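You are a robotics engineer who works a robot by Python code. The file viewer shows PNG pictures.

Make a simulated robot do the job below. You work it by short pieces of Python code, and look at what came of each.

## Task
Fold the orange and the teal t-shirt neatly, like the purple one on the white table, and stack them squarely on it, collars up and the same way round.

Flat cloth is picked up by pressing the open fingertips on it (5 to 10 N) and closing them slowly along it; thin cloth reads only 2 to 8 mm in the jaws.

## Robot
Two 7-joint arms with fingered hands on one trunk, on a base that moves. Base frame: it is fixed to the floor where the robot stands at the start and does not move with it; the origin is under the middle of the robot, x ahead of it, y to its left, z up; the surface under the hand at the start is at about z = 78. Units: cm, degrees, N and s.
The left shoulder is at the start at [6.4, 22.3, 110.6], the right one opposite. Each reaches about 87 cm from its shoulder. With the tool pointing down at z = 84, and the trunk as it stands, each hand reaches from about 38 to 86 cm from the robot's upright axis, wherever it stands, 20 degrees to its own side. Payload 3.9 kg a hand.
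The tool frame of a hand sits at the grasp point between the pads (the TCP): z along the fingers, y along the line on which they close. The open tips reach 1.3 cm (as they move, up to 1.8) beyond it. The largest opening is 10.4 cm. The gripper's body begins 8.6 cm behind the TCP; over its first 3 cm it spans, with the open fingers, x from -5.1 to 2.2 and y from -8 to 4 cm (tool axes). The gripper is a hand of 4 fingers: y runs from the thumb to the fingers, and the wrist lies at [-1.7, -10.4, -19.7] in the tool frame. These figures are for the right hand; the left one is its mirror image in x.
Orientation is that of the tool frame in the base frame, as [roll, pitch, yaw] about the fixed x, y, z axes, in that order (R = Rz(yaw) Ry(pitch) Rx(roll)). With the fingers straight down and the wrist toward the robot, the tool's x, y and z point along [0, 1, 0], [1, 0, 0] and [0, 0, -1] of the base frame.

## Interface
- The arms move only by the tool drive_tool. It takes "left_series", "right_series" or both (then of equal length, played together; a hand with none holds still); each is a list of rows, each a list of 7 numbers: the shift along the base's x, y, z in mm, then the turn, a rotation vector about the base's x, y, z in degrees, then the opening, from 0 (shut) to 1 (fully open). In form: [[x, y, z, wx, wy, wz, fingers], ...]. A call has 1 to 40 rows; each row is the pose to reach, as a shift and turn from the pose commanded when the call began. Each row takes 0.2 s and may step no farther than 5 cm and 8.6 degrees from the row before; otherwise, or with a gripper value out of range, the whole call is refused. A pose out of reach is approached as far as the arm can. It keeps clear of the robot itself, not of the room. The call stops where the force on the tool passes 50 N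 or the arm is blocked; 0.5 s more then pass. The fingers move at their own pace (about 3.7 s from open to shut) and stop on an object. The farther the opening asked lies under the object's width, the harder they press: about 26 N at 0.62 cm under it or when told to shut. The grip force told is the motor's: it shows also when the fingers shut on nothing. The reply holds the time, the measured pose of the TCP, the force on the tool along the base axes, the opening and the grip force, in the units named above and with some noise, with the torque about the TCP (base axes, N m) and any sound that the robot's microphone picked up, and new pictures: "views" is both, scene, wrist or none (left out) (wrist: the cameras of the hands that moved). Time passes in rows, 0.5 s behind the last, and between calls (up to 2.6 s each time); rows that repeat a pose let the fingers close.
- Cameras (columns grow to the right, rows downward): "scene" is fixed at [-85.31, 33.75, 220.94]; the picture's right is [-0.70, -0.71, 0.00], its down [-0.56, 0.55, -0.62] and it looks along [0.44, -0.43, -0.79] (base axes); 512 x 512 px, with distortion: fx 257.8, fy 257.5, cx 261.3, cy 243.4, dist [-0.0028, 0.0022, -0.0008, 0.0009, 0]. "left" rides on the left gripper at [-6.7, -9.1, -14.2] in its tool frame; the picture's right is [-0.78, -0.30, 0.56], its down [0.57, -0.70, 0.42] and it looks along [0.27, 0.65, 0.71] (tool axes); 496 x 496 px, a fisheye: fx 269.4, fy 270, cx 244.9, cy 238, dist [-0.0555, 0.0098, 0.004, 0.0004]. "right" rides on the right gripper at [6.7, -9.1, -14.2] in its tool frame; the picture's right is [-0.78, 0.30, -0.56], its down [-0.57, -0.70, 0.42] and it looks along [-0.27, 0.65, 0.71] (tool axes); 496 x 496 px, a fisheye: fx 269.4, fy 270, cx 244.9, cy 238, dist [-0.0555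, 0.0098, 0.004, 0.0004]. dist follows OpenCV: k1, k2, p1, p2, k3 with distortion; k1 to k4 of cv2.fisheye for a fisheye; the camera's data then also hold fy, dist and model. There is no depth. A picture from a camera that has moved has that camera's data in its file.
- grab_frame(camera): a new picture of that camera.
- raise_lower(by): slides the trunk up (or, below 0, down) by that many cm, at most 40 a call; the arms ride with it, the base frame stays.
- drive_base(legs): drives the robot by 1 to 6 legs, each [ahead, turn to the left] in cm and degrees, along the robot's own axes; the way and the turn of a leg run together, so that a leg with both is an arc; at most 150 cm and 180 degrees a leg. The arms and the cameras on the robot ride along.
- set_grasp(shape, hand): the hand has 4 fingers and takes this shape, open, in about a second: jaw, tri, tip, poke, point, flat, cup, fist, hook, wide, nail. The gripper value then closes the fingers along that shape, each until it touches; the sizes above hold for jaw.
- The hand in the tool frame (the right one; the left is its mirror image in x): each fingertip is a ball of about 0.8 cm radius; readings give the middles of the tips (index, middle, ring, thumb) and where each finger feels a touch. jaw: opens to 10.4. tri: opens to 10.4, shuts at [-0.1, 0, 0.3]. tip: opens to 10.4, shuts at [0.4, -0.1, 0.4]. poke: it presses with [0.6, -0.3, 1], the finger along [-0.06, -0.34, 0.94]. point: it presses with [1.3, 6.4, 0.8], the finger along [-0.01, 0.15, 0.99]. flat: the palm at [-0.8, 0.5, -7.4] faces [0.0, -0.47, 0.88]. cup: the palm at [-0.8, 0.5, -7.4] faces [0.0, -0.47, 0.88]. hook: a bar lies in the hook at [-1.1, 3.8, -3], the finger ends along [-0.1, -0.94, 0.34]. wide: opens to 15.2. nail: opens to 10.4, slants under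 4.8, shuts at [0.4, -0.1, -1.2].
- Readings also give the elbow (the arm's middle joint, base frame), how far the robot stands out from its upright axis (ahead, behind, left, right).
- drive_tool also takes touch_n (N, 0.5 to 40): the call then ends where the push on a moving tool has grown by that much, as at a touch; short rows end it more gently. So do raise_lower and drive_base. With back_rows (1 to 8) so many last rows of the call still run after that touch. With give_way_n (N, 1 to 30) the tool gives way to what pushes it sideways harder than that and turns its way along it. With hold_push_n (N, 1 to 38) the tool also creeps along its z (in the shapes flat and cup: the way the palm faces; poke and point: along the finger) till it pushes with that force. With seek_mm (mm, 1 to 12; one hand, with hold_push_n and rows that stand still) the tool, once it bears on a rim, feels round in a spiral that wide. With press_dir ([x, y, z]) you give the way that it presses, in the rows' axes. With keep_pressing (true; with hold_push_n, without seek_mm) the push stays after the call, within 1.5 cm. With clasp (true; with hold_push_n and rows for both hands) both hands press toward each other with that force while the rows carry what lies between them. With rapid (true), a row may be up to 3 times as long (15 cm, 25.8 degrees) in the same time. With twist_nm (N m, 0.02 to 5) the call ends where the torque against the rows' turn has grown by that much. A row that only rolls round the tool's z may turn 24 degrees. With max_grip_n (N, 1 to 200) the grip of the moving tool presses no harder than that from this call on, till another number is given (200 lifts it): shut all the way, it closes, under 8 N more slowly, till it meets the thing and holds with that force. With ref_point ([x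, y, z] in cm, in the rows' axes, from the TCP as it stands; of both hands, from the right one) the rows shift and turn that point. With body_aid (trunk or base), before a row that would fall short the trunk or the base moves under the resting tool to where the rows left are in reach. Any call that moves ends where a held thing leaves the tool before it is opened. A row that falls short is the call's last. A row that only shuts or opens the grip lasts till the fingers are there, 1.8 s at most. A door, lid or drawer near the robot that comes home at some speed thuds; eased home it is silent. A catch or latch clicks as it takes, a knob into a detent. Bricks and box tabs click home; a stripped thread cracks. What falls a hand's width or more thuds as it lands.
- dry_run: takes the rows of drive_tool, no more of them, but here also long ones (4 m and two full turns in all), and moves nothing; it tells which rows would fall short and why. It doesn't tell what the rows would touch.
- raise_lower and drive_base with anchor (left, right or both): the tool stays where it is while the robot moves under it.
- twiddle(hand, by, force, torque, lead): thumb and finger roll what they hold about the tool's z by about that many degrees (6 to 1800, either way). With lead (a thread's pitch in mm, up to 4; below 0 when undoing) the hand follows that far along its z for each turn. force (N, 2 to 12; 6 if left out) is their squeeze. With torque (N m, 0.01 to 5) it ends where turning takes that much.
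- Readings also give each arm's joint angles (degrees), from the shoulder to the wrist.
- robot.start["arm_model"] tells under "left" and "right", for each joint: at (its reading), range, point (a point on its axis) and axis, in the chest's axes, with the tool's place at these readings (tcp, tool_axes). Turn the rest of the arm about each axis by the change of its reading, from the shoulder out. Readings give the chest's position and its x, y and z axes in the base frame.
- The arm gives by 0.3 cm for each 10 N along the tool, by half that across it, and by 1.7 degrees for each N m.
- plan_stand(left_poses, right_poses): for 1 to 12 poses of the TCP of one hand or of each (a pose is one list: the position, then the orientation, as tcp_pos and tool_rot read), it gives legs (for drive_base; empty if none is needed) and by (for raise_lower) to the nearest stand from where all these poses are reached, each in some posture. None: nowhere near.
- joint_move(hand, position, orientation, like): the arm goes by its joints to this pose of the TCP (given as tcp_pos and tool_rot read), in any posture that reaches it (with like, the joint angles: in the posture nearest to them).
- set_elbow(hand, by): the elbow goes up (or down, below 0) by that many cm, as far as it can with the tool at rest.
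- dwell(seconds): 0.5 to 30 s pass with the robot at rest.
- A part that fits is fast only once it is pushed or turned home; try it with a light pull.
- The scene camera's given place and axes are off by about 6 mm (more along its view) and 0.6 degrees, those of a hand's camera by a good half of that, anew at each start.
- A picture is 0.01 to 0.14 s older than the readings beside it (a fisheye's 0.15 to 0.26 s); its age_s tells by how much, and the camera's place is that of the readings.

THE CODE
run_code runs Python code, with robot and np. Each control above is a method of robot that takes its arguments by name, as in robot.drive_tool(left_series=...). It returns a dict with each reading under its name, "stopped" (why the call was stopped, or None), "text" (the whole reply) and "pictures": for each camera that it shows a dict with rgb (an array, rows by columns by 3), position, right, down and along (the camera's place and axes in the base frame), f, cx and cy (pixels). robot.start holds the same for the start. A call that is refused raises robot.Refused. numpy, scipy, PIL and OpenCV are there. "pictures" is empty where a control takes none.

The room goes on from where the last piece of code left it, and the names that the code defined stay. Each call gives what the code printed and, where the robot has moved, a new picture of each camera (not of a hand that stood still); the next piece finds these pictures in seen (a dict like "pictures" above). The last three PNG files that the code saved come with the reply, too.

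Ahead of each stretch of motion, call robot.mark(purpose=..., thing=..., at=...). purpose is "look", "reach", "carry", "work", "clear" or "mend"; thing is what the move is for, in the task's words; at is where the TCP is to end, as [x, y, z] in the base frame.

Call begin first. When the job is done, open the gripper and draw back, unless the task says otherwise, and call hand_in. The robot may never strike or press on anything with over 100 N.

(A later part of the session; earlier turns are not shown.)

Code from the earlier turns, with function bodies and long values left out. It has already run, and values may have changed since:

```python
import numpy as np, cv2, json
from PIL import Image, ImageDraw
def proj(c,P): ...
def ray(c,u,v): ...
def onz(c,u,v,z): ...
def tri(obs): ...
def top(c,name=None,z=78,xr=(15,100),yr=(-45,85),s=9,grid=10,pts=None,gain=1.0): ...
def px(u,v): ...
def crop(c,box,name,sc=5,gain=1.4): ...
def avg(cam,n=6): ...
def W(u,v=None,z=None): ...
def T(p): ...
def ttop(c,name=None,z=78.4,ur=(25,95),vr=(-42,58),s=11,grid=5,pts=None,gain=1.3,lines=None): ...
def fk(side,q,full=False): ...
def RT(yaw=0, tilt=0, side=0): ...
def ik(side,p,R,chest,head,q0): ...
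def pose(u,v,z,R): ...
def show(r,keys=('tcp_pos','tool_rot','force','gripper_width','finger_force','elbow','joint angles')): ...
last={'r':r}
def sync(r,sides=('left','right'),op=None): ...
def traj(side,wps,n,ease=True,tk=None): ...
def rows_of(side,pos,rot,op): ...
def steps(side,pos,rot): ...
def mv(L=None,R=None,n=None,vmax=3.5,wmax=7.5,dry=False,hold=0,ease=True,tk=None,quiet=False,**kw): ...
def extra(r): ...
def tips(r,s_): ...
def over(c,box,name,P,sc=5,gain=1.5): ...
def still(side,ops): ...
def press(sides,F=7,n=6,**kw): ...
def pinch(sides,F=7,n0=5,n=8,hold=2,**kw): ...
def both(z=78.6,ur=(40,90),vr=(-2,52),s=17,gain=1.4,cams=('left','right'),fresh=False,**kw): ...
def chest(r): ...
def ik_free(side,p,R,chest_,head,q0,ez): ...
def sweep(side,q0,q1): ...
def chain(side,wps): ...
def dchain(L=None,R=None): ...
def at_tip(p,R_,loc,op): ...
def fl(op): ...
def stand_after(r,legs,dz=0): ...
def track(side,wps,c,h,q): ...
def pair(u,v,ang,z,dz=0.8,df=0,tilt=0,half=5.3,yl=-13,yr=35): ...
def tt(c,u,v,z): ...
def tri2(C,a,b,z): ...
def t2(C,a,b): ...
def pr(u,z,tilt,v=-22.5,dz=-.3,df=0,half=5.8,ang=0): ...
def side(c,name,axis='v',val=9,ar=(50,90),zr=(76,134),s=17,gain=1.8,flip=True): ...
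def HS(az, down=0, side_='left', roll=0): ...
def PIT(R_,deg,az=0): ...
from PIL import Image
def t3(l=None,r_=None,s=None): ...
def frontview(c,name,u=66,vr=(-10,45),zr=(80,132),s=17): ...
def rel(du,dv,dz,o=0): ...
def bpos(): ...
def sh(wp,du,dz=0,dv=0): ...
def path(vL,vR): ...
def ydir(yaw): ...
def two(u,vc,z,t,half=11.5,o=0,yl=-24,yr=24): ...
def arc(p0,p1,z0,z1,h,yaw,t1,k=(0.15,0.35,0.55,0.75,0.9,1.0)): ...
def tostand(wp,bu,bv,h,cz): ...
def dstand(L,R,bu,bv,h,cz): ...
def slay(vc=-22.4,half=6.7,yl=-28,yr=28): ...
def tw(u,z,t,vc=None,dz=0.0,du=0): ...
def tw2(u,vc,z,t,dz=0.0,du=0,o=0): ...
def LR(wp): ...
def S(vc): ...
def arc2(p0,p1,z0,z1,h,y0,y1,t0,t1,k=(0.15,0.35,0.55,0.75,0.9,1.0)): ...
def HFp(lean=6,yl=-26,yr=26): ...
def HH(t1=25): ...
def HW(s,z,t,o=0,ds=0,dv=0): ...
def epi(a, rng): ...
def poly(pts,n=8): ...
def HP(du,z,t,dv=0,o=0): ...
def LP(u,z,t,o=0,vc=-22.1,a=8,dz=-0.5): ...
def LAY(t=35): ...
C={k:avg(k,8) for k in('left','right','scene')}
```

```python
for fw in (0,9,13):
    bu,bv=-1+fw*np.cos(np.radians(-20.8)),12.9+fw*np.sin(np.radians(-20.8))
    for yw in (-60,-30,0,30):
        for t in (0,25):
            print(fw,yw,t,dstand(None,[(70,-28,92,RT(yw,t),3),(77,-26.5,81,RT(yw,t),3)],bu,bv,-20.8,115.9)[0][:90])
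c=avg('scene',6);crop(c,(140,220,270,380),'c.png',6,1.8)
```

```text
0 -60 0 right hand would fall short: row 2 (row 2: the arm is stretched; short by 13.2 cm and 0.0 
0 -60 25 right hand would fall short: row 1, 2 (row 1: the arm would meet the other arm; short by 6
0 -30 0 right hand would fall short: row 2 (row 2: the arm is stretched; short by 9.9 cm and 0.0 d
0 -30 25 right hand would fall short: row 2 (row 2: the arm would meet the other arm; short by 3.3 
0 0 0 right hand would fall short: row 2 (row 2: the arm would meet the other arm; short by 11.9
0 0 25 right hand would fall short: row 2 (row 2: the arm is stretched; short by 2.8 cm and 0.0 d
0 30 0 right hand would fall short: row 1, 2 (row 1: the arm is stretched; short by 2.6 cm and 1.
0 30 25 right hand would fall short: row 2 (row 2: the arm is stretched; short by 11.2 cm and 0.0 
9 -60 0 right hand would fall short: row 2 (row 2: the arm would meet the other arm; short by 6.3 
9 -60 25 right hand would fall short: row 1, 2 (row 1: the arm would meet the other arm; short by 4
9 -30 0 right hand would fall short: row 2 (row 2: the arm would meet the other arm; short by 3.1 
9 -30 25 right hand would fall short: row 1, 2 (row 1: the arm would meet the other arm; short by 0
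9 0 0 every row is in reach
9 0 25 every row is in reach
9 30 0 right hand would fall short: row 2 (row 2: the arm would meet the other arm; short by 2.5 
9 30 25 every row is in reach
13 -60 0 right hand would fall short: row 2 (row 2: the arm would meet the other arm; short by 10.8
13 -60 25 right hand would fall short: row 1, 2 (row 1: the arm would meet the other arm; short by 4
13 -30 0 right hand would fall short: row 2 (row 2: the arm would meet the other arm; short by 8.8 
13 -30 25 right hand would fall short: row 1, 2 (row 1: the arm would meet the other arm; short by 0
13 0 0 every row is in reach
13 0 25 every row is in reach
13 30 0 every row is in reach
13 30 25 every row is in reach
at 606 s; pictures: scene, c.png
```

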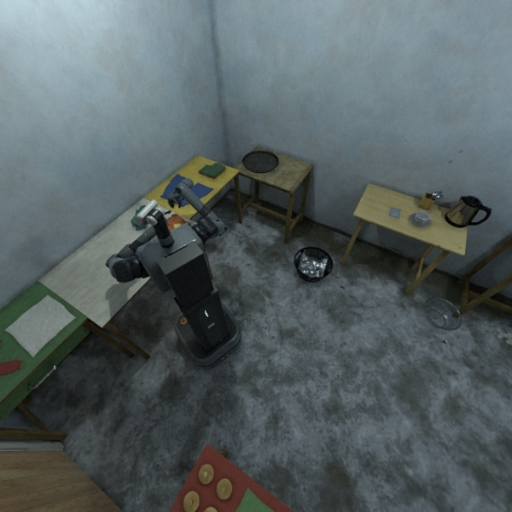

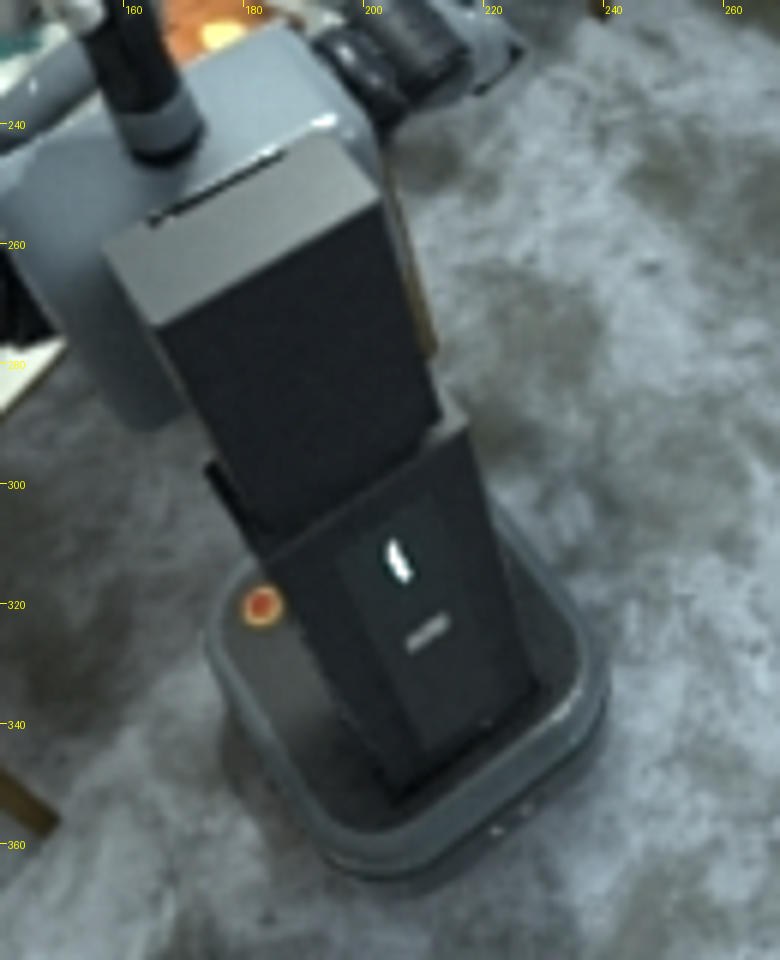

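```python
robot.mark(purpose="reach",thing="hem of the teal t-shirt",at=list(W(62,-21,80)))
r=robot.drive_base(legs=[[12,0]]);last['r']=r;sync(r);print(bpos(),r['stopped']);show(r)
L=[(59,-17,91,RT(-50,0),3)];R=[(69,-33,93,RT(10,5),3)]
d=mv(L=L,R=R,vmax=2,dry=True)
if 'every row' in d['text']:
    r=mv(L=L,R=R,vmax=2,wmax=5)
    C={k:avg(k,6) for k in('left','right')}
    ttop(C['left'],'a.png',z=80.5,ur=(55,88),vr=(-36,-3),s=26,gain=1.7)
    ttop(C['right'],'b.png',z=80.5,ur=(55,88),vr=(-36,-3),s=26,gain=1.7)
```

```text
(array([10.1,  8.5]), np.float64(-20.7), 115.94) None
t 607.8 stopped: None base [7.53, 10.79, -5.8] chest [7.88, 10.65, 115.94]
left T [ 56.38 -16.17  92.89] rot [177.1, 0.0, 87.2] F [-0.5, -0.1, -0.1] w 2.81 ff 0.0 elb [49. 21. 99.] q [49.6, 19.1, -59.9, 111.4, 14.5, -103.7, 78.5]
right T [ 57.43 -35.19  92.93] rot [177.1, 0.0, 130.0] F [0.5, -0.2, 0.6] w 2.64 ff 0.1 elb [ 18. -33.  95.] q [24.1, 31.7, -0.8, 107.4, 55.5, -89.5, -20.3]
rows 8 [[0.5, 5.1], [1.9, 2.4]] every row is in reach
left fingertips at the last pose, as now bent (base frame): [[62.6, -3.3, 90.7], [63.7, -1.7, 90.7], [64.9, 0.0, 91.1], [59.5, 0.0, 90.8]]
right fingertips at the last pose, as now bent (base frame): [[76.6, -12.4, 92.7], [77.5, -14.2, 92.9], [78.3, -16.0, 93.3], [73.1, -15.1, 92.6]]
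t 610.1 stopped: None base [7.54, 10.78, -5.8] chest [7.77, 10.64, 115.95]
left T [ 58.96 -16.95  91.14] rot [179.8, -0.1, 54.9] F [-0.4, -0.2, 0.4] w 3.02 ff 0.1 elb [ 50.  26. 101.] q [49.0, 28.2, -55.5, 110.2, 31.3, -79.7, 47.3]
right T [ 68.96 -32.95  92.99] rot [175.1, -0.1, 115.0] F [0.0, 0.0, 0.6] w 2.84 ff 0.1 elb [ 26. -31.  98.] q [38.4, 24.4, -11.5, 89.1, 39.3, -77.9, -5.8]
at 610 s; pictures: scene, right, left, a.png, b.png
```

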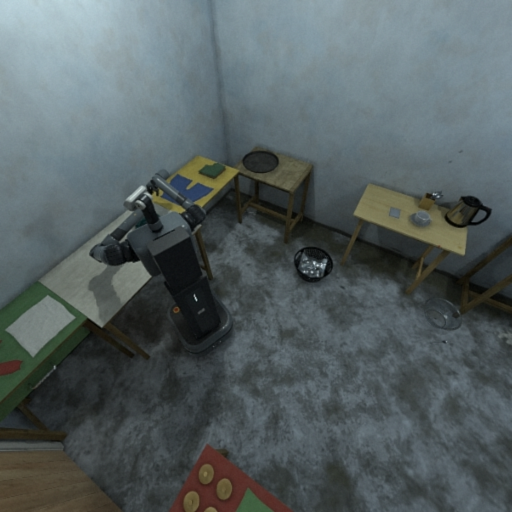

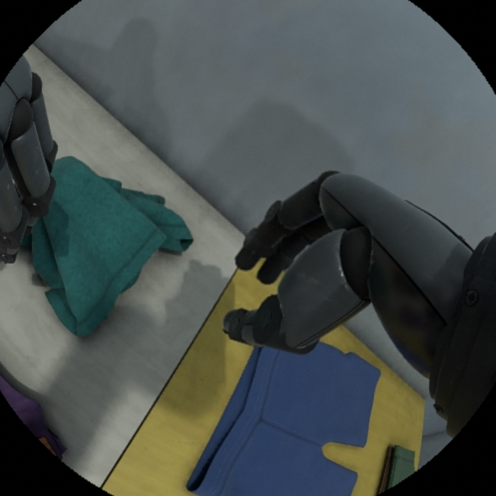

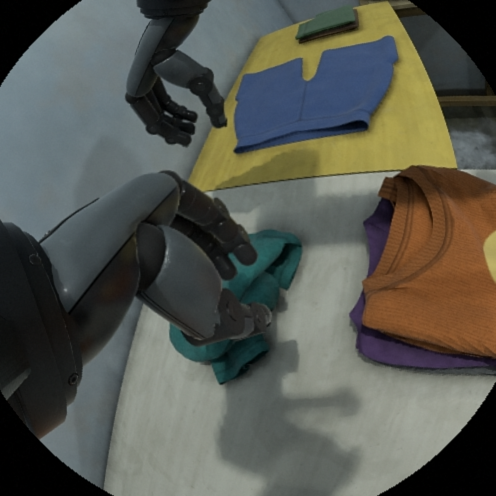

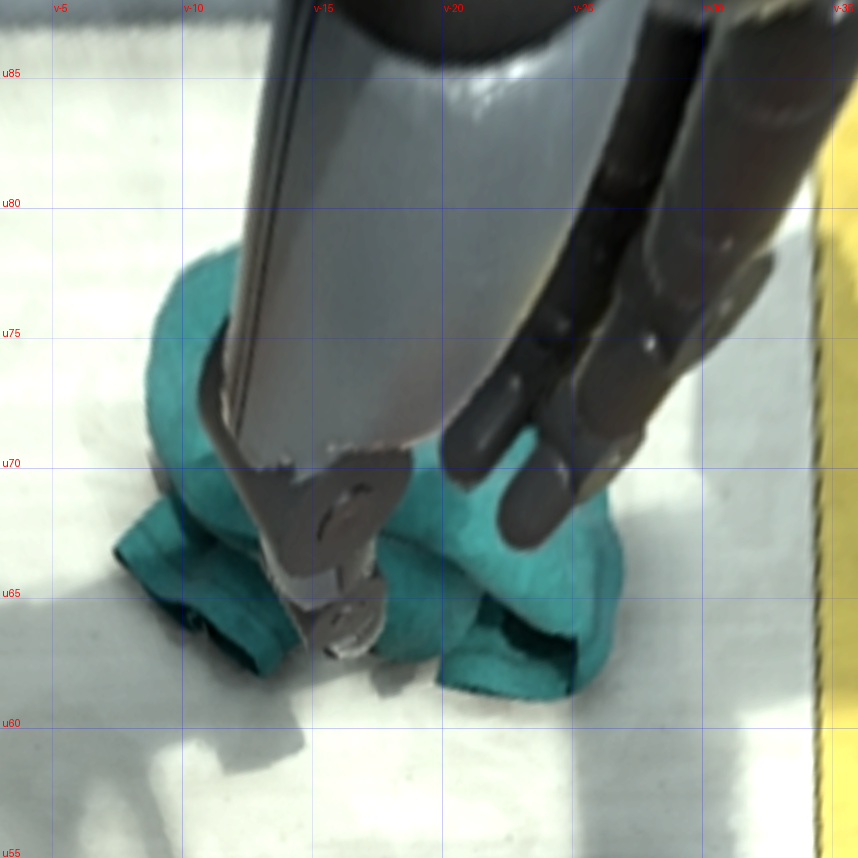

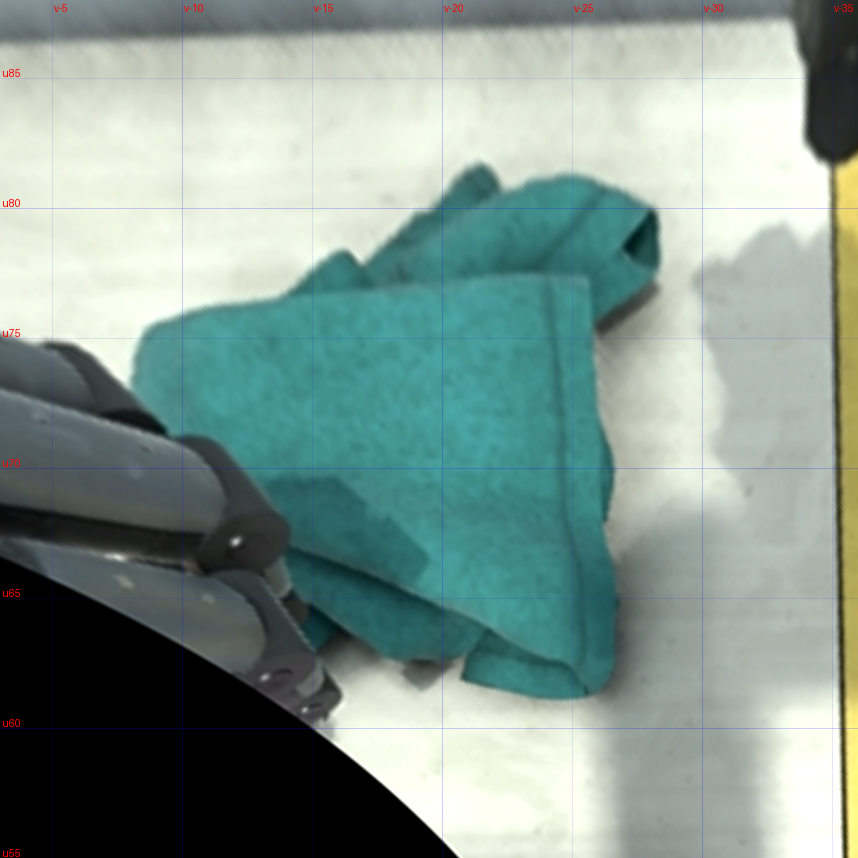

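```python
C={k:avg(k,12) for k in('left','right')}
crop(C['right'],(100,170,205,290),'a.png',8,2.3)
crop(C['right'],(20,240,140,345),'b.png',8,2.3)
crop(C['left'],(205,215,315,390),'c.png',5.5,2.3)
```

```text
at 610 s; pictures: a.png, b.png, c.png
```

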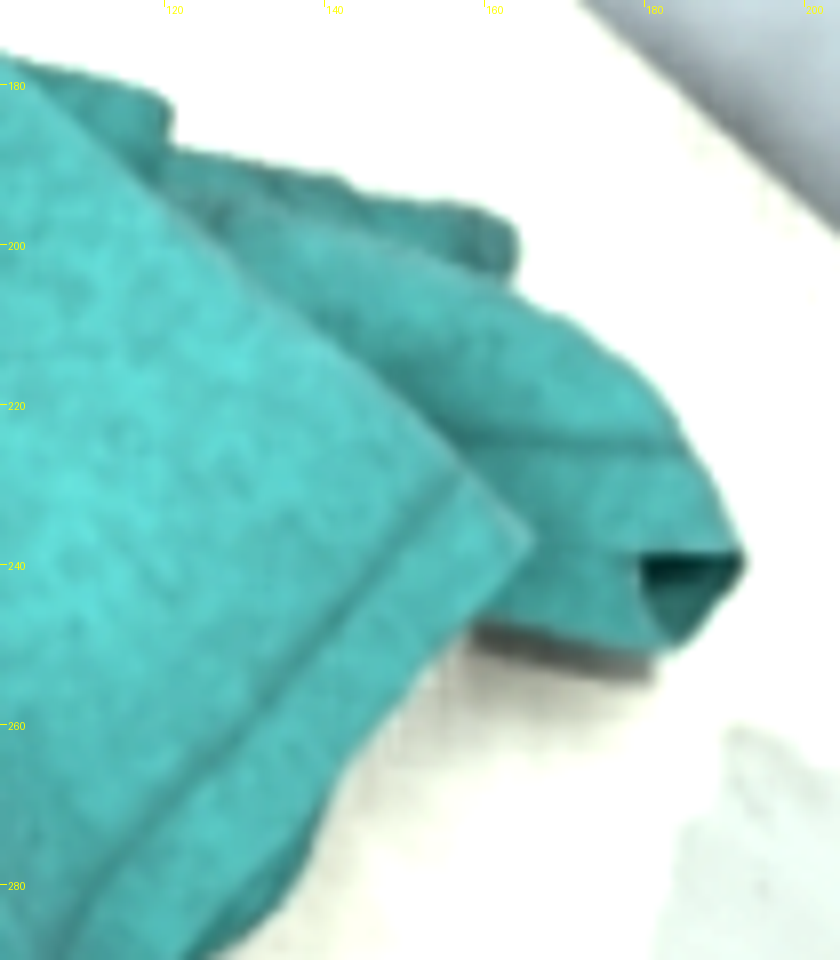

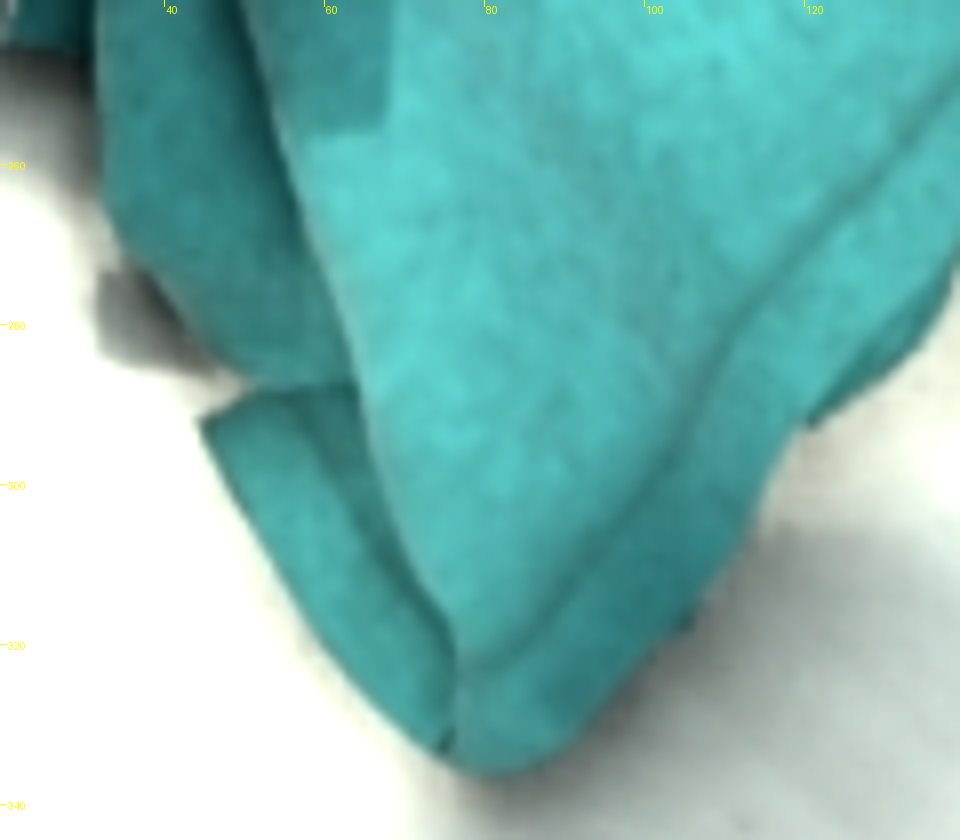

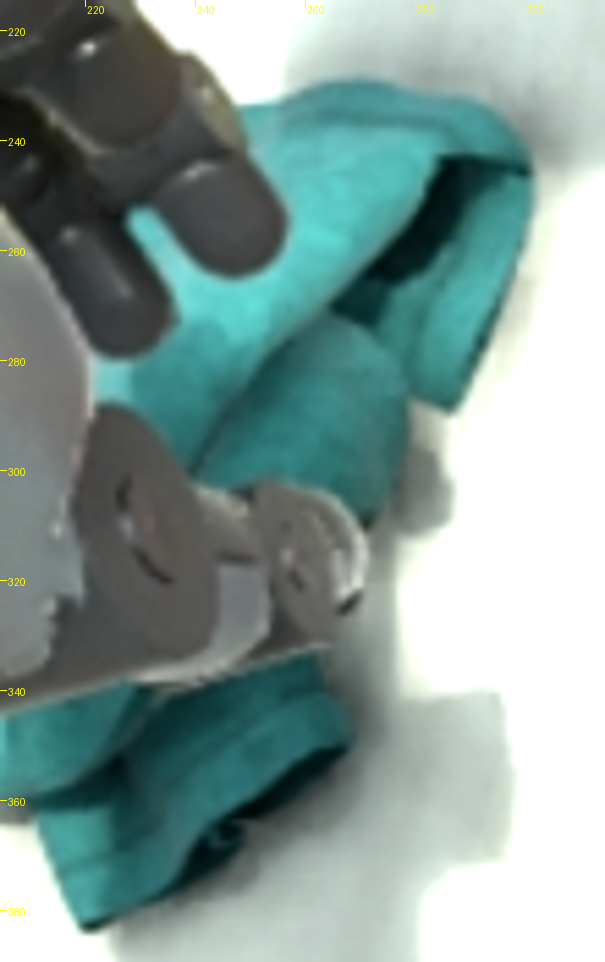

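```python
pR=np.array([78.8,-26.6])
for yw,t in ((25,0),(15,0),(15,8),(25,10)):
    print(yw,t,dchain([(57,-8,93,RT(-50,0),3)]*2,[(pR[0],pR[1],87,RT(yw,t),3.6),(pR[0],pR[1],79.3,RT(yw,t),3.6)]))
```

```text
['every row is in reach']
25 0 True
['every row is in reach']
15 0 True
['every row is in reach']
15 8 True
['every row is in reach']
25 10 True
at 610 s; pictures: scene
```

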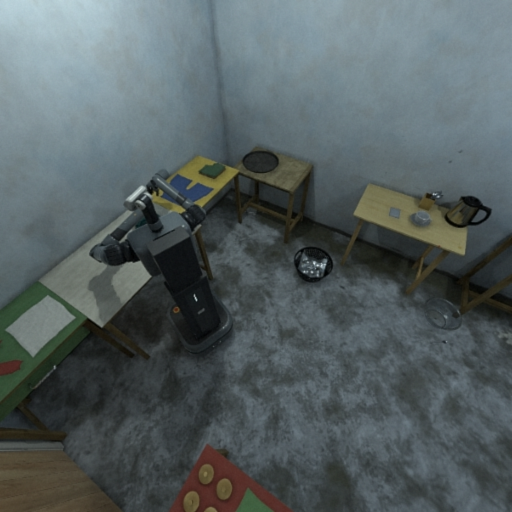

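```python
robot.mark(purpose="reach",thing="hem corner of the teal t-shirt",at=list(W(pR[0],pR[1],79.3)))
r=mv(L=[(58,0,93,RT(-55,20),3)],R=[(76,-29,90,RT(20,2),3.4),(pR[0],pR[1],86.5,RT(25,0),3.6)],vmax=2)
tp=[T(p) for p in tips(r,'right')];print(np.round(tp,1))
C={k:avg(k,6) for k in('left','right')}
ttop(C['right'],'a.png',z=80.5,ur=(68,88),vr=(-34,-14),s=40,gain=2.0,pts=tp)
crop(C['left'],(200,150,400,330),'b.png',4.5,2.0)
```

```text
t 612.8 stopped: None base [7.54, 10.78, -5.8] chest [7.76, 10.64, 115.98]
left T [5.791e+01 5.000e-02 9.307e+01] rot [159.9, 0.3, 49.8] F [0.0, -0.1, 0.3] w 3.02 ff 0.0 elb [ 40.  48. 103.] q [11.2, 64.3, -37.1, 142.8, 20.7, -48.3, 42.7]
right T [ 78.69 -26.59  86.54] rot [179.7, -0.2, 129.9] F [0.3, -0.3, 0.7] w 3.42 ff 0.0 elb [ 35. -25. 105.] q [61.6, 13.4, -20.8, 44.4, 49.8, -64.7, -27.2]
[[ 80.6 -24.7  86.2]
 [ 81.4 -26.5  86.2]
 [ 82.4 -28.4  86.4]
 [ 76.3 -27.7  86.3]]
at 613 s; pictures: scene, right, left, a.png, b.png
```

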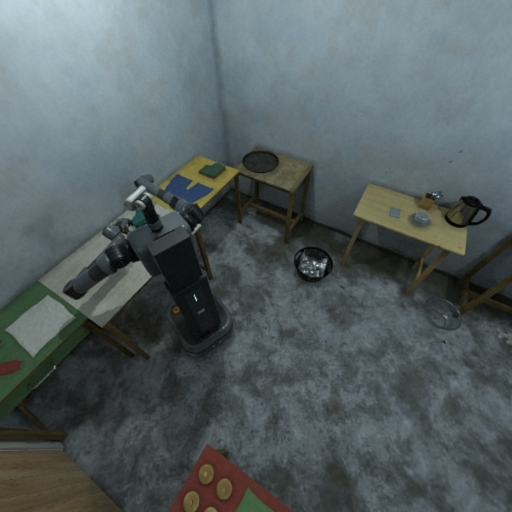

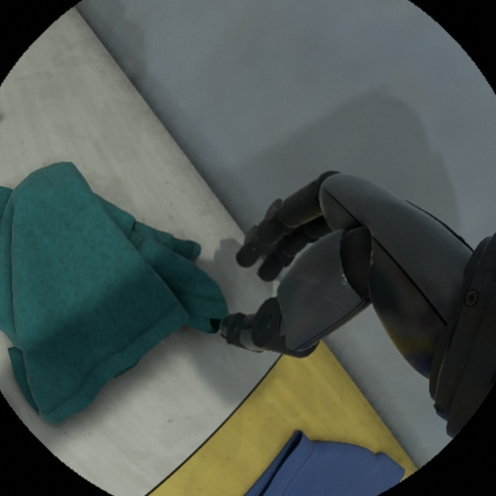

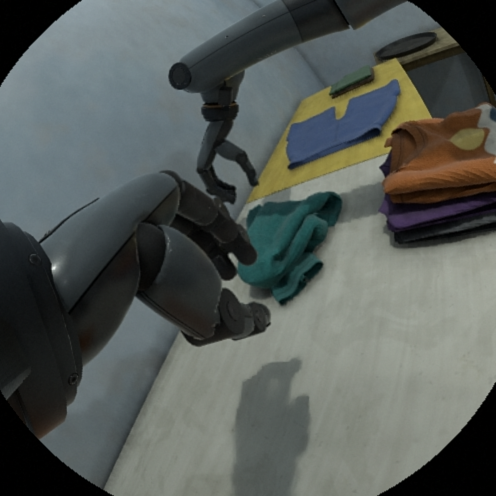

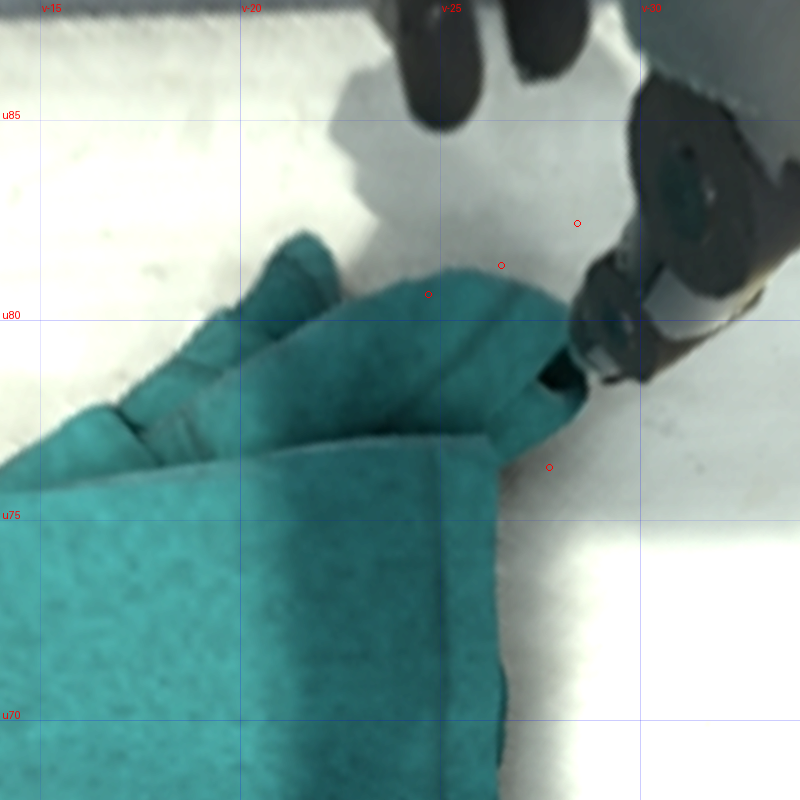

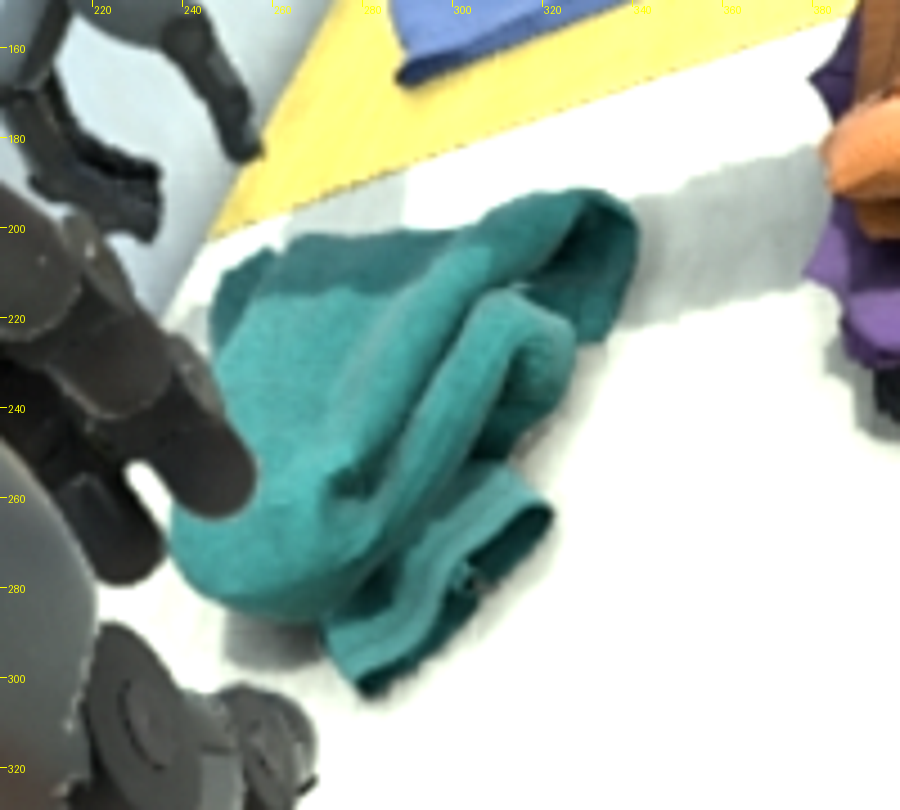

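```python
pR=np.array([78.9,-26.3])
robot.mark(purpose="reach",thing="sleeve of the teal t-shirt",at=list(W(pR[0],pR[1],79.3)))
r=mv(R=[(pR[0],pR[1],79.9,RT(25,0),3.6)],vmax=1.3,quiet=True)
r=pinch(['right'],F=7,n0=4,n=8)
show(r)
R=[(79,-25.5,86,RT(22,5),0),(77.5,-22,98,RT(10,25),0),(74,-17,110,RT(-10,45),0),(72,-15,116,RT(-20,55),0)]
L=[(60,5,94,RT(-62,22),3),(63.8,14.9,95,RT(-72,30),3)]
d=mv(L=L,R=R,vmax=2.5,dry=True)
```

```text
t 619.0 stopped: None base [7.54, 10.78, -5.8] chest [7.61, 10.69, 115.54]
left T [5.781e+01 9.000e-02 9.312e+01] rot [159.8, 0.2, 49.8] F [0.0, 0.1, 0.6] w 3.02 ff 0.1 elb [ 40.  48. 102.] q [11.7, 64.6, -36.7, 143.2, 21.5, -48.8, 42.8]
right T [ 78.84 -26.18  79.15] rot [179.8, 0.0, 129.9] F [-1.0, -0.4, 7.4] w 0.75 ff 25.6 elb [ 38. -22. 108.] q [69.2, 8.1, -26.3, 19.2, 60.7, -51.5, -39.4]
rows 30 [[0.8, 1.1], [2.5, 4.8]] every row is in reach
left fingertips at the last pose, as now bent (base frame): [[58.1, 28.4, 95.9], [59.8, 29.5, 95.9], [61.4, 30.7, 96.2], [56.7, 32.3, 93.7]]
right fingertips at the last pose, as now bent (base frame): [[74.2, 4.6, 116.1], [74.2, 2.7, 116.3], [73.6, 0.9, 116.1], [73.2, 4.0, 115.1]]
at 619 s; pictures: scene, right
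```

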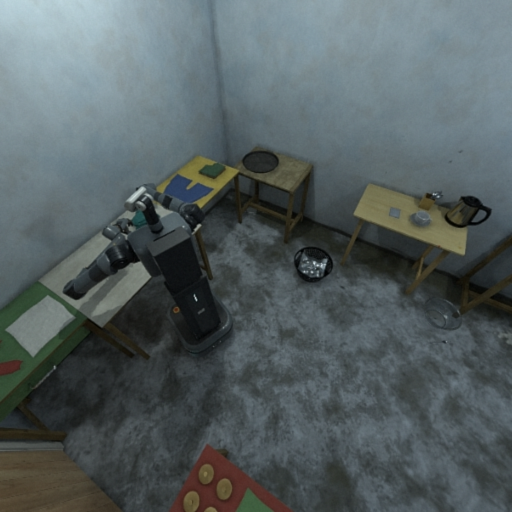

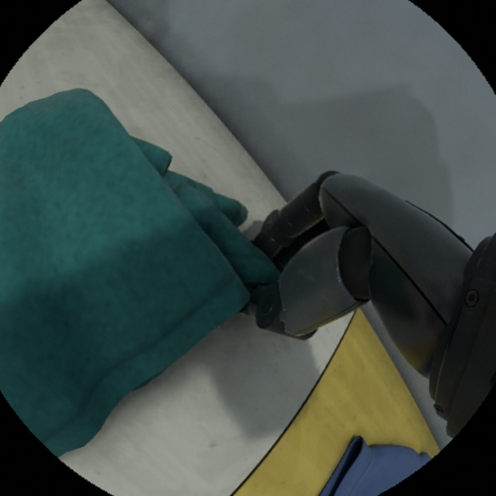

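```python
R=[(79,-25,86,RT(22,5),0),(78.5,-20,97,RT(10,25),0),(76,-13,109,RT(-10,45),0),(74,-10,116,RT(-18,55),0)]
L=[(60,8,94,RT(-62,22),3),(65,19,95,RT(-72,30),3)]
d=mv(L=L,R=R,vmax=2.6,dry=True)
if 'every row' in d['text']:
    robot.mark(purpose="work",thing="shake out the teal t-shirt",at=list(W(74,-10,131)))
    r=mv(L=L,R=R,vmax=2.6)
    c=avg('scene',4);crop(c,(95,165,195,265),'c.png',8,1.6)
```

```text
rows 30 [[0.9, 1.1], [2.6, 4.8]] every row is in reach
left fingertips at the last pose, as now bent (base frame): [[58.2, 32.7, 95.9], [59.9, 33.8, 95.9], [61.5, 35.0, 96.2], [56.8, 36.6, 93.7]]
right fingertips at the last pose, as now bent (base frame): [[74.8, 10.0, 116.1], [74.8, 8.1, 116.3], [74.3, 6.2, 116.1], [73.8, 9.4, 115.1]]
t 626.1 stopped: None base [7.54, 10.78, -5.8] chest [7.75, 10.68, 115.46]
left T [64.91 18.96 95.1 ] rot [150.0, 0.1, 33.0] F [0.1, 0.0, 0.0] w 3.02 ff 0.0 elb [ 33.  54. 121.] q [-46.6, 100.2, 13.9, 116.0, 8.9, 30.9, 62.9]
right T [ 73.93 -10.1  115.57] rot [125.2, 0.0, 86.8] F [-0.3, -0.5, -0.3] w 0.7 ff 26.2 elb [ 32. -25.  99.] q [50.7, 14.3, -44.6, 100.4, -29.9, -70.9, 62.4]
at 627 s; pictures: scene, right, left, c.png
```

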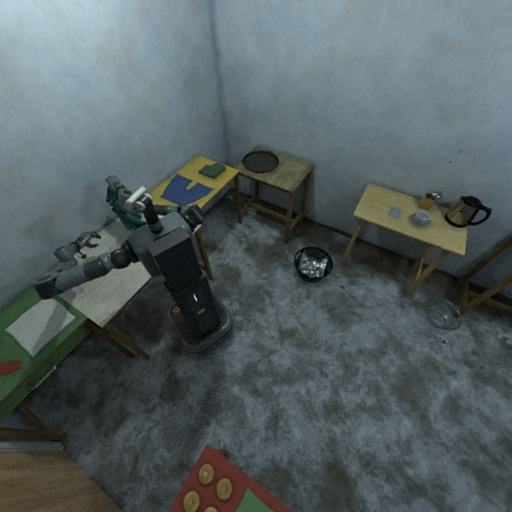

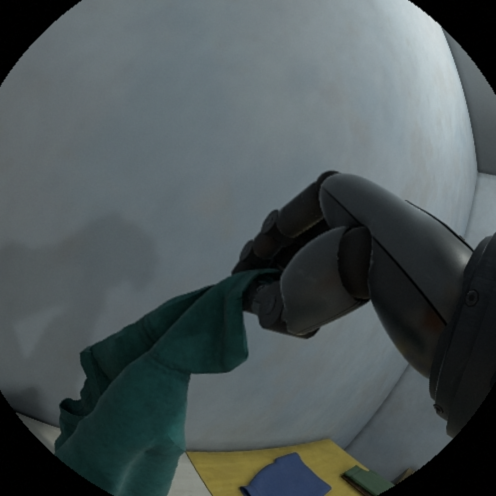

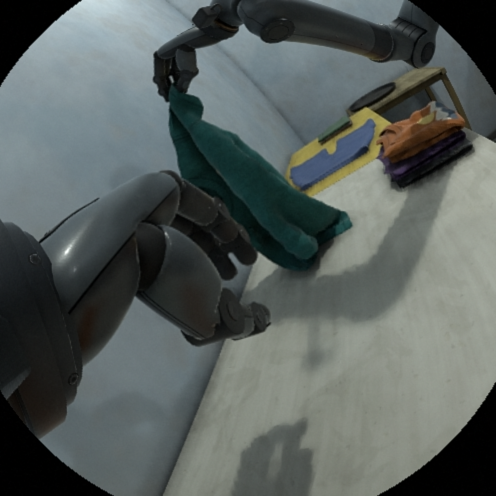

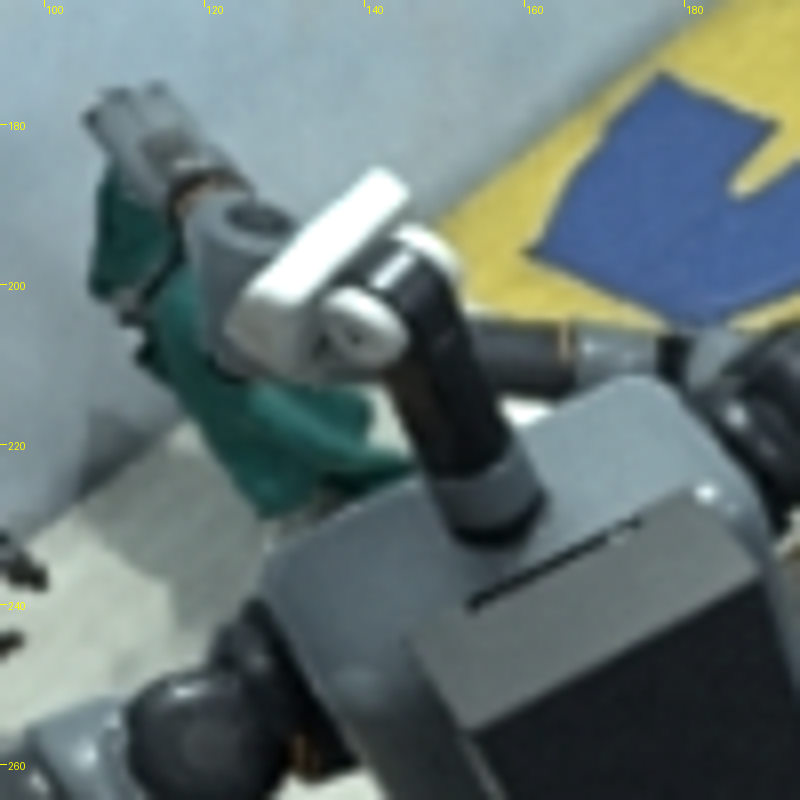

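```python
r=robot.raise_lower(by=15);last['r']=r;sync(r);print(bpos(),r['stopped'])
r=robot.drive_base(legs=[[-12,21]]);last['r']=r;sync(r);print(bpos(),r['stopped']);show(r)
C={k:avg(k,6) for k in('left','right','scene')}
crop(C['left'],(130,50,400,320),'a.png',3.4,2.2)
crop(C['right'],(20,240,290,496),'b.png',3.4,2.4)
crop(C['scene'],(55,175,165,285),'c.png',8,1.7)
```

```text
(array([10.1,  8.5]), np.float64(-20.7), 130.53) None
(array([-2. , 10.3]), np.float64(0.3), 130.5) None
t 631.5 stopped: None base [-4.59, 9.43, 15.2] chest [-4.59, 9.66, 130.5]
left T [ 45.14  40.26 110.07] rot [150.0, 0.1, 54.2] F [0.1, -0.1, 0.6] w 3.02 ff 0.1 elb [  3.  61. 136.] q [-46.9, 100.3, 14.0, 116.0, 9.3, 31.0, 62.4]
right T [ 64.08  16.44 130.55] rot [125.2, 0.0, 108.0] F [-0.2, -0.5, -0.3] w 0.7 ff 26.0 elb [ 30. -13. 114.] q [50.7, 14.2, -44.6, 100.3, -30.0, -70.8, 62.5]
at 637 s; pictures: scene, right, left, a.png, b.png, c.png
```

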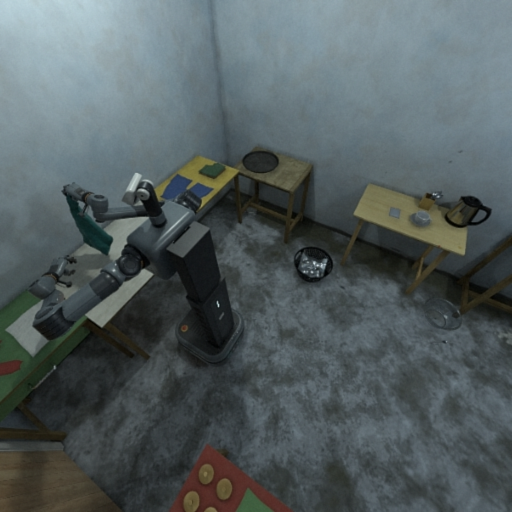

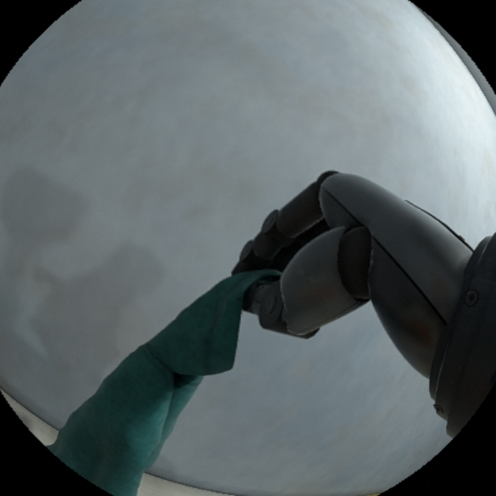

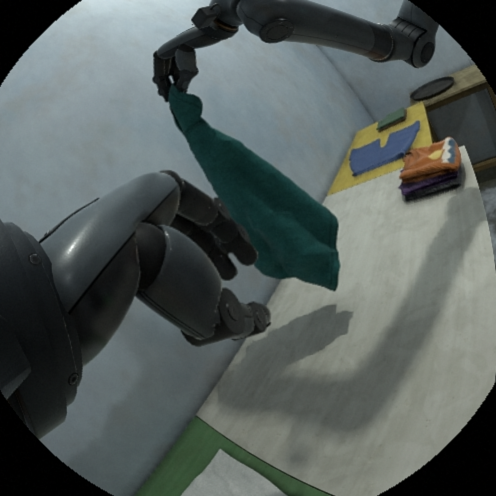

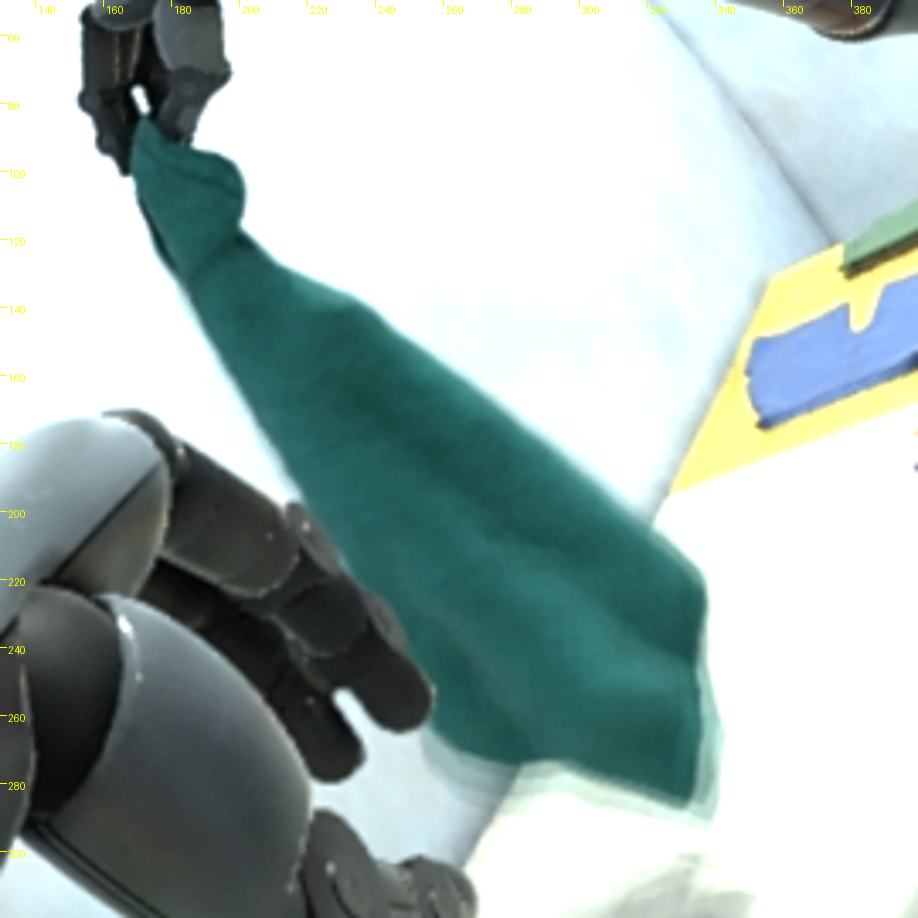

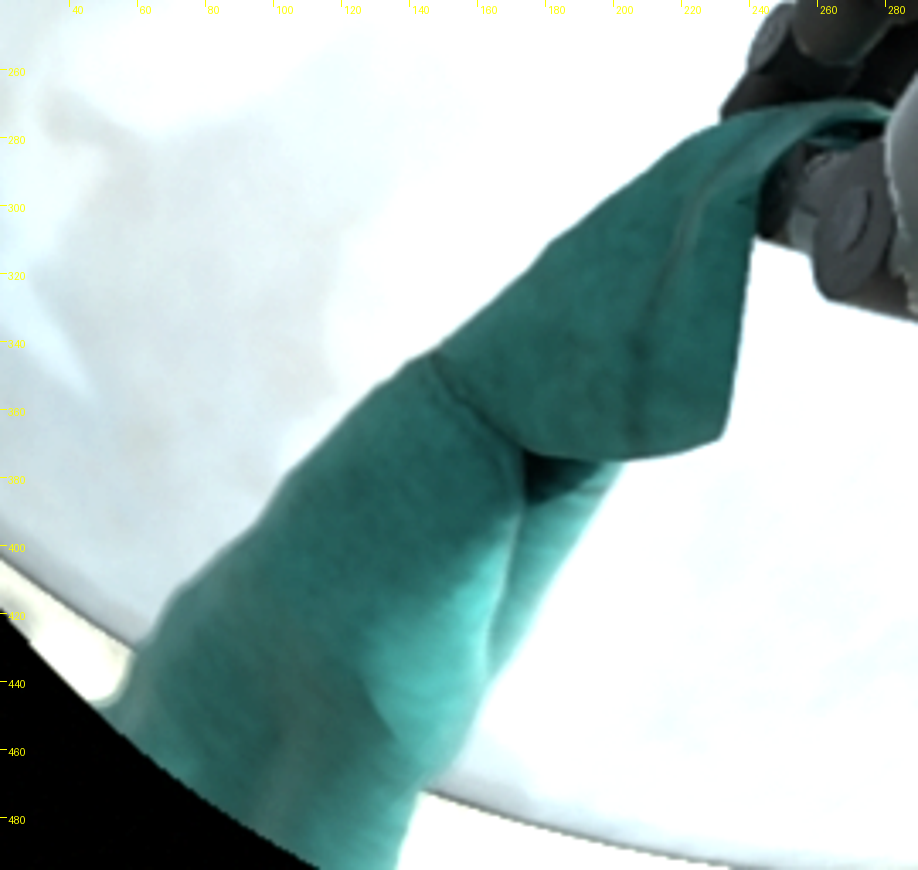

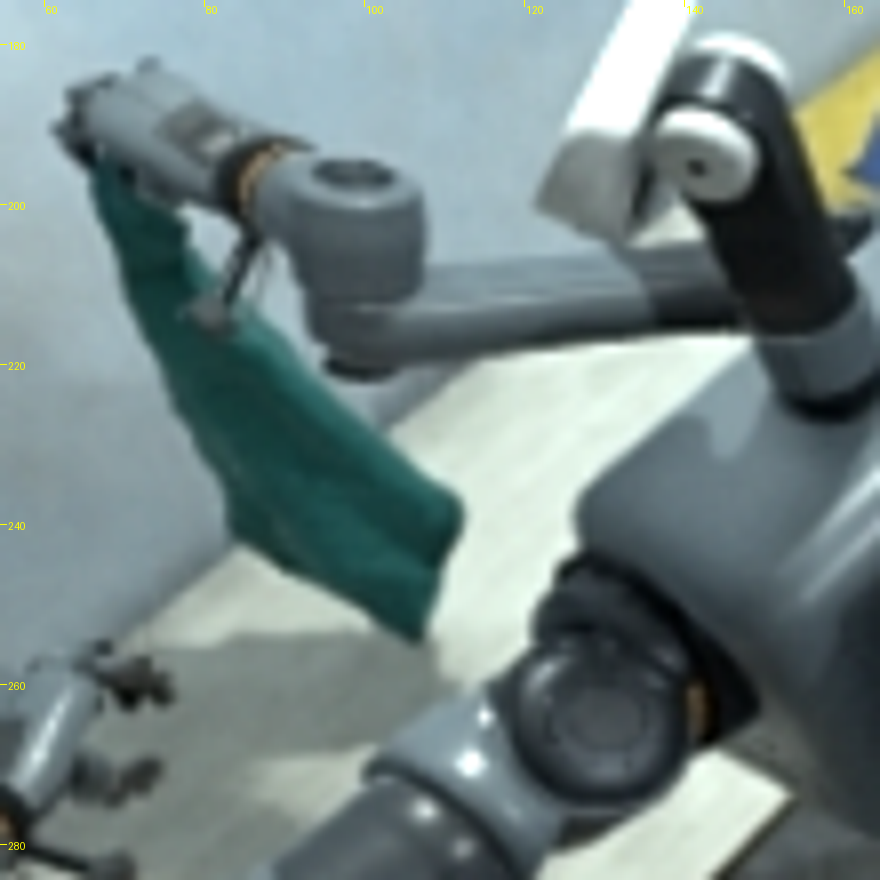

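```python
def upright(c,P,name=None,fov=60,size=900,gain=2.2,gamma=1.0,pts=None):
    # virtual upright pinhole view from camera c toward table point P
    pos=np.array(c['position'],float);a=W(*P)-pos;a/=np.linalg.norm(a)
    rt=np.cross(a,[0,0,1.]);rt/=np.linalg.norm(rt);dn=np.cross(a,rt)
    f=size/2/np.tan(np.radians(fov/2));X,Y=np.meshgrid(np.arange(size)-size/2,np.arange(size)-size/2)
    D=a+X[...,None]/f*rt+Y[...,None]/f*dn
    uv=proj(c,pos+D*30).astype(np.float32)
    im=cv2.remap(c['rgb'],uv[...,0],uv[...,1],cv2.INTER_CUBIC)
    im=np.clip(255*(im/255.*gain)**gamma,0,255).astype(np.uint8)
    I=Image.fromarray(im);Dr=ImageDraw.Draw(I,'RGBA')
    for k in range(0,size,100):
        Dr.text((k+2,2),str(k),fill=(255,0,0,255));Dr.text((2,k+2),str(k),fill=(255,0,0,255))
        Dr.line([(k,0),(k,8)],fill=(255,0,0,255));Dr.line([(0,k),(8,k)],fill=(255,0,0,255))
    if pts is not None:
        for p in pts:
            d=W(*p)-pos;x=d@rt/(d@a)*f+size/2;y=d@dn/(d@a)*f+size/2;Dr.ellipse([x-4,y-4,x+4,y+4],outline=(255,0,0,255))
    if name: I.save(name)
    return lambda x,y: tuple(float(q) for q in proj(c,pos+30*(a+(x-size/2)/f*rt+(y-size/2)/f*dn)))
C={k:avg(k,10) for k in('left','right','scene')}
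fl=upright(C['left'],(64,16,108),'a.png',fov=70,gain=3.0)
fr=upright(C['right'],(64,16,112),'b.png',fov=75,gain=2.6)
fs=upright(C['scene'],(64,16,106),'c.png',fov=22,gain=2.2)
print([np.round(T(C[k]['position']),1) for k in C])
```

```text
[array([ 30.4,  47.6, 117.8]), array([ 47. ,  22.2, 131.4]), array([-73.8,  54.6, 220.9])]
at 637 s; pictures: a.png, b.png, c.png
```

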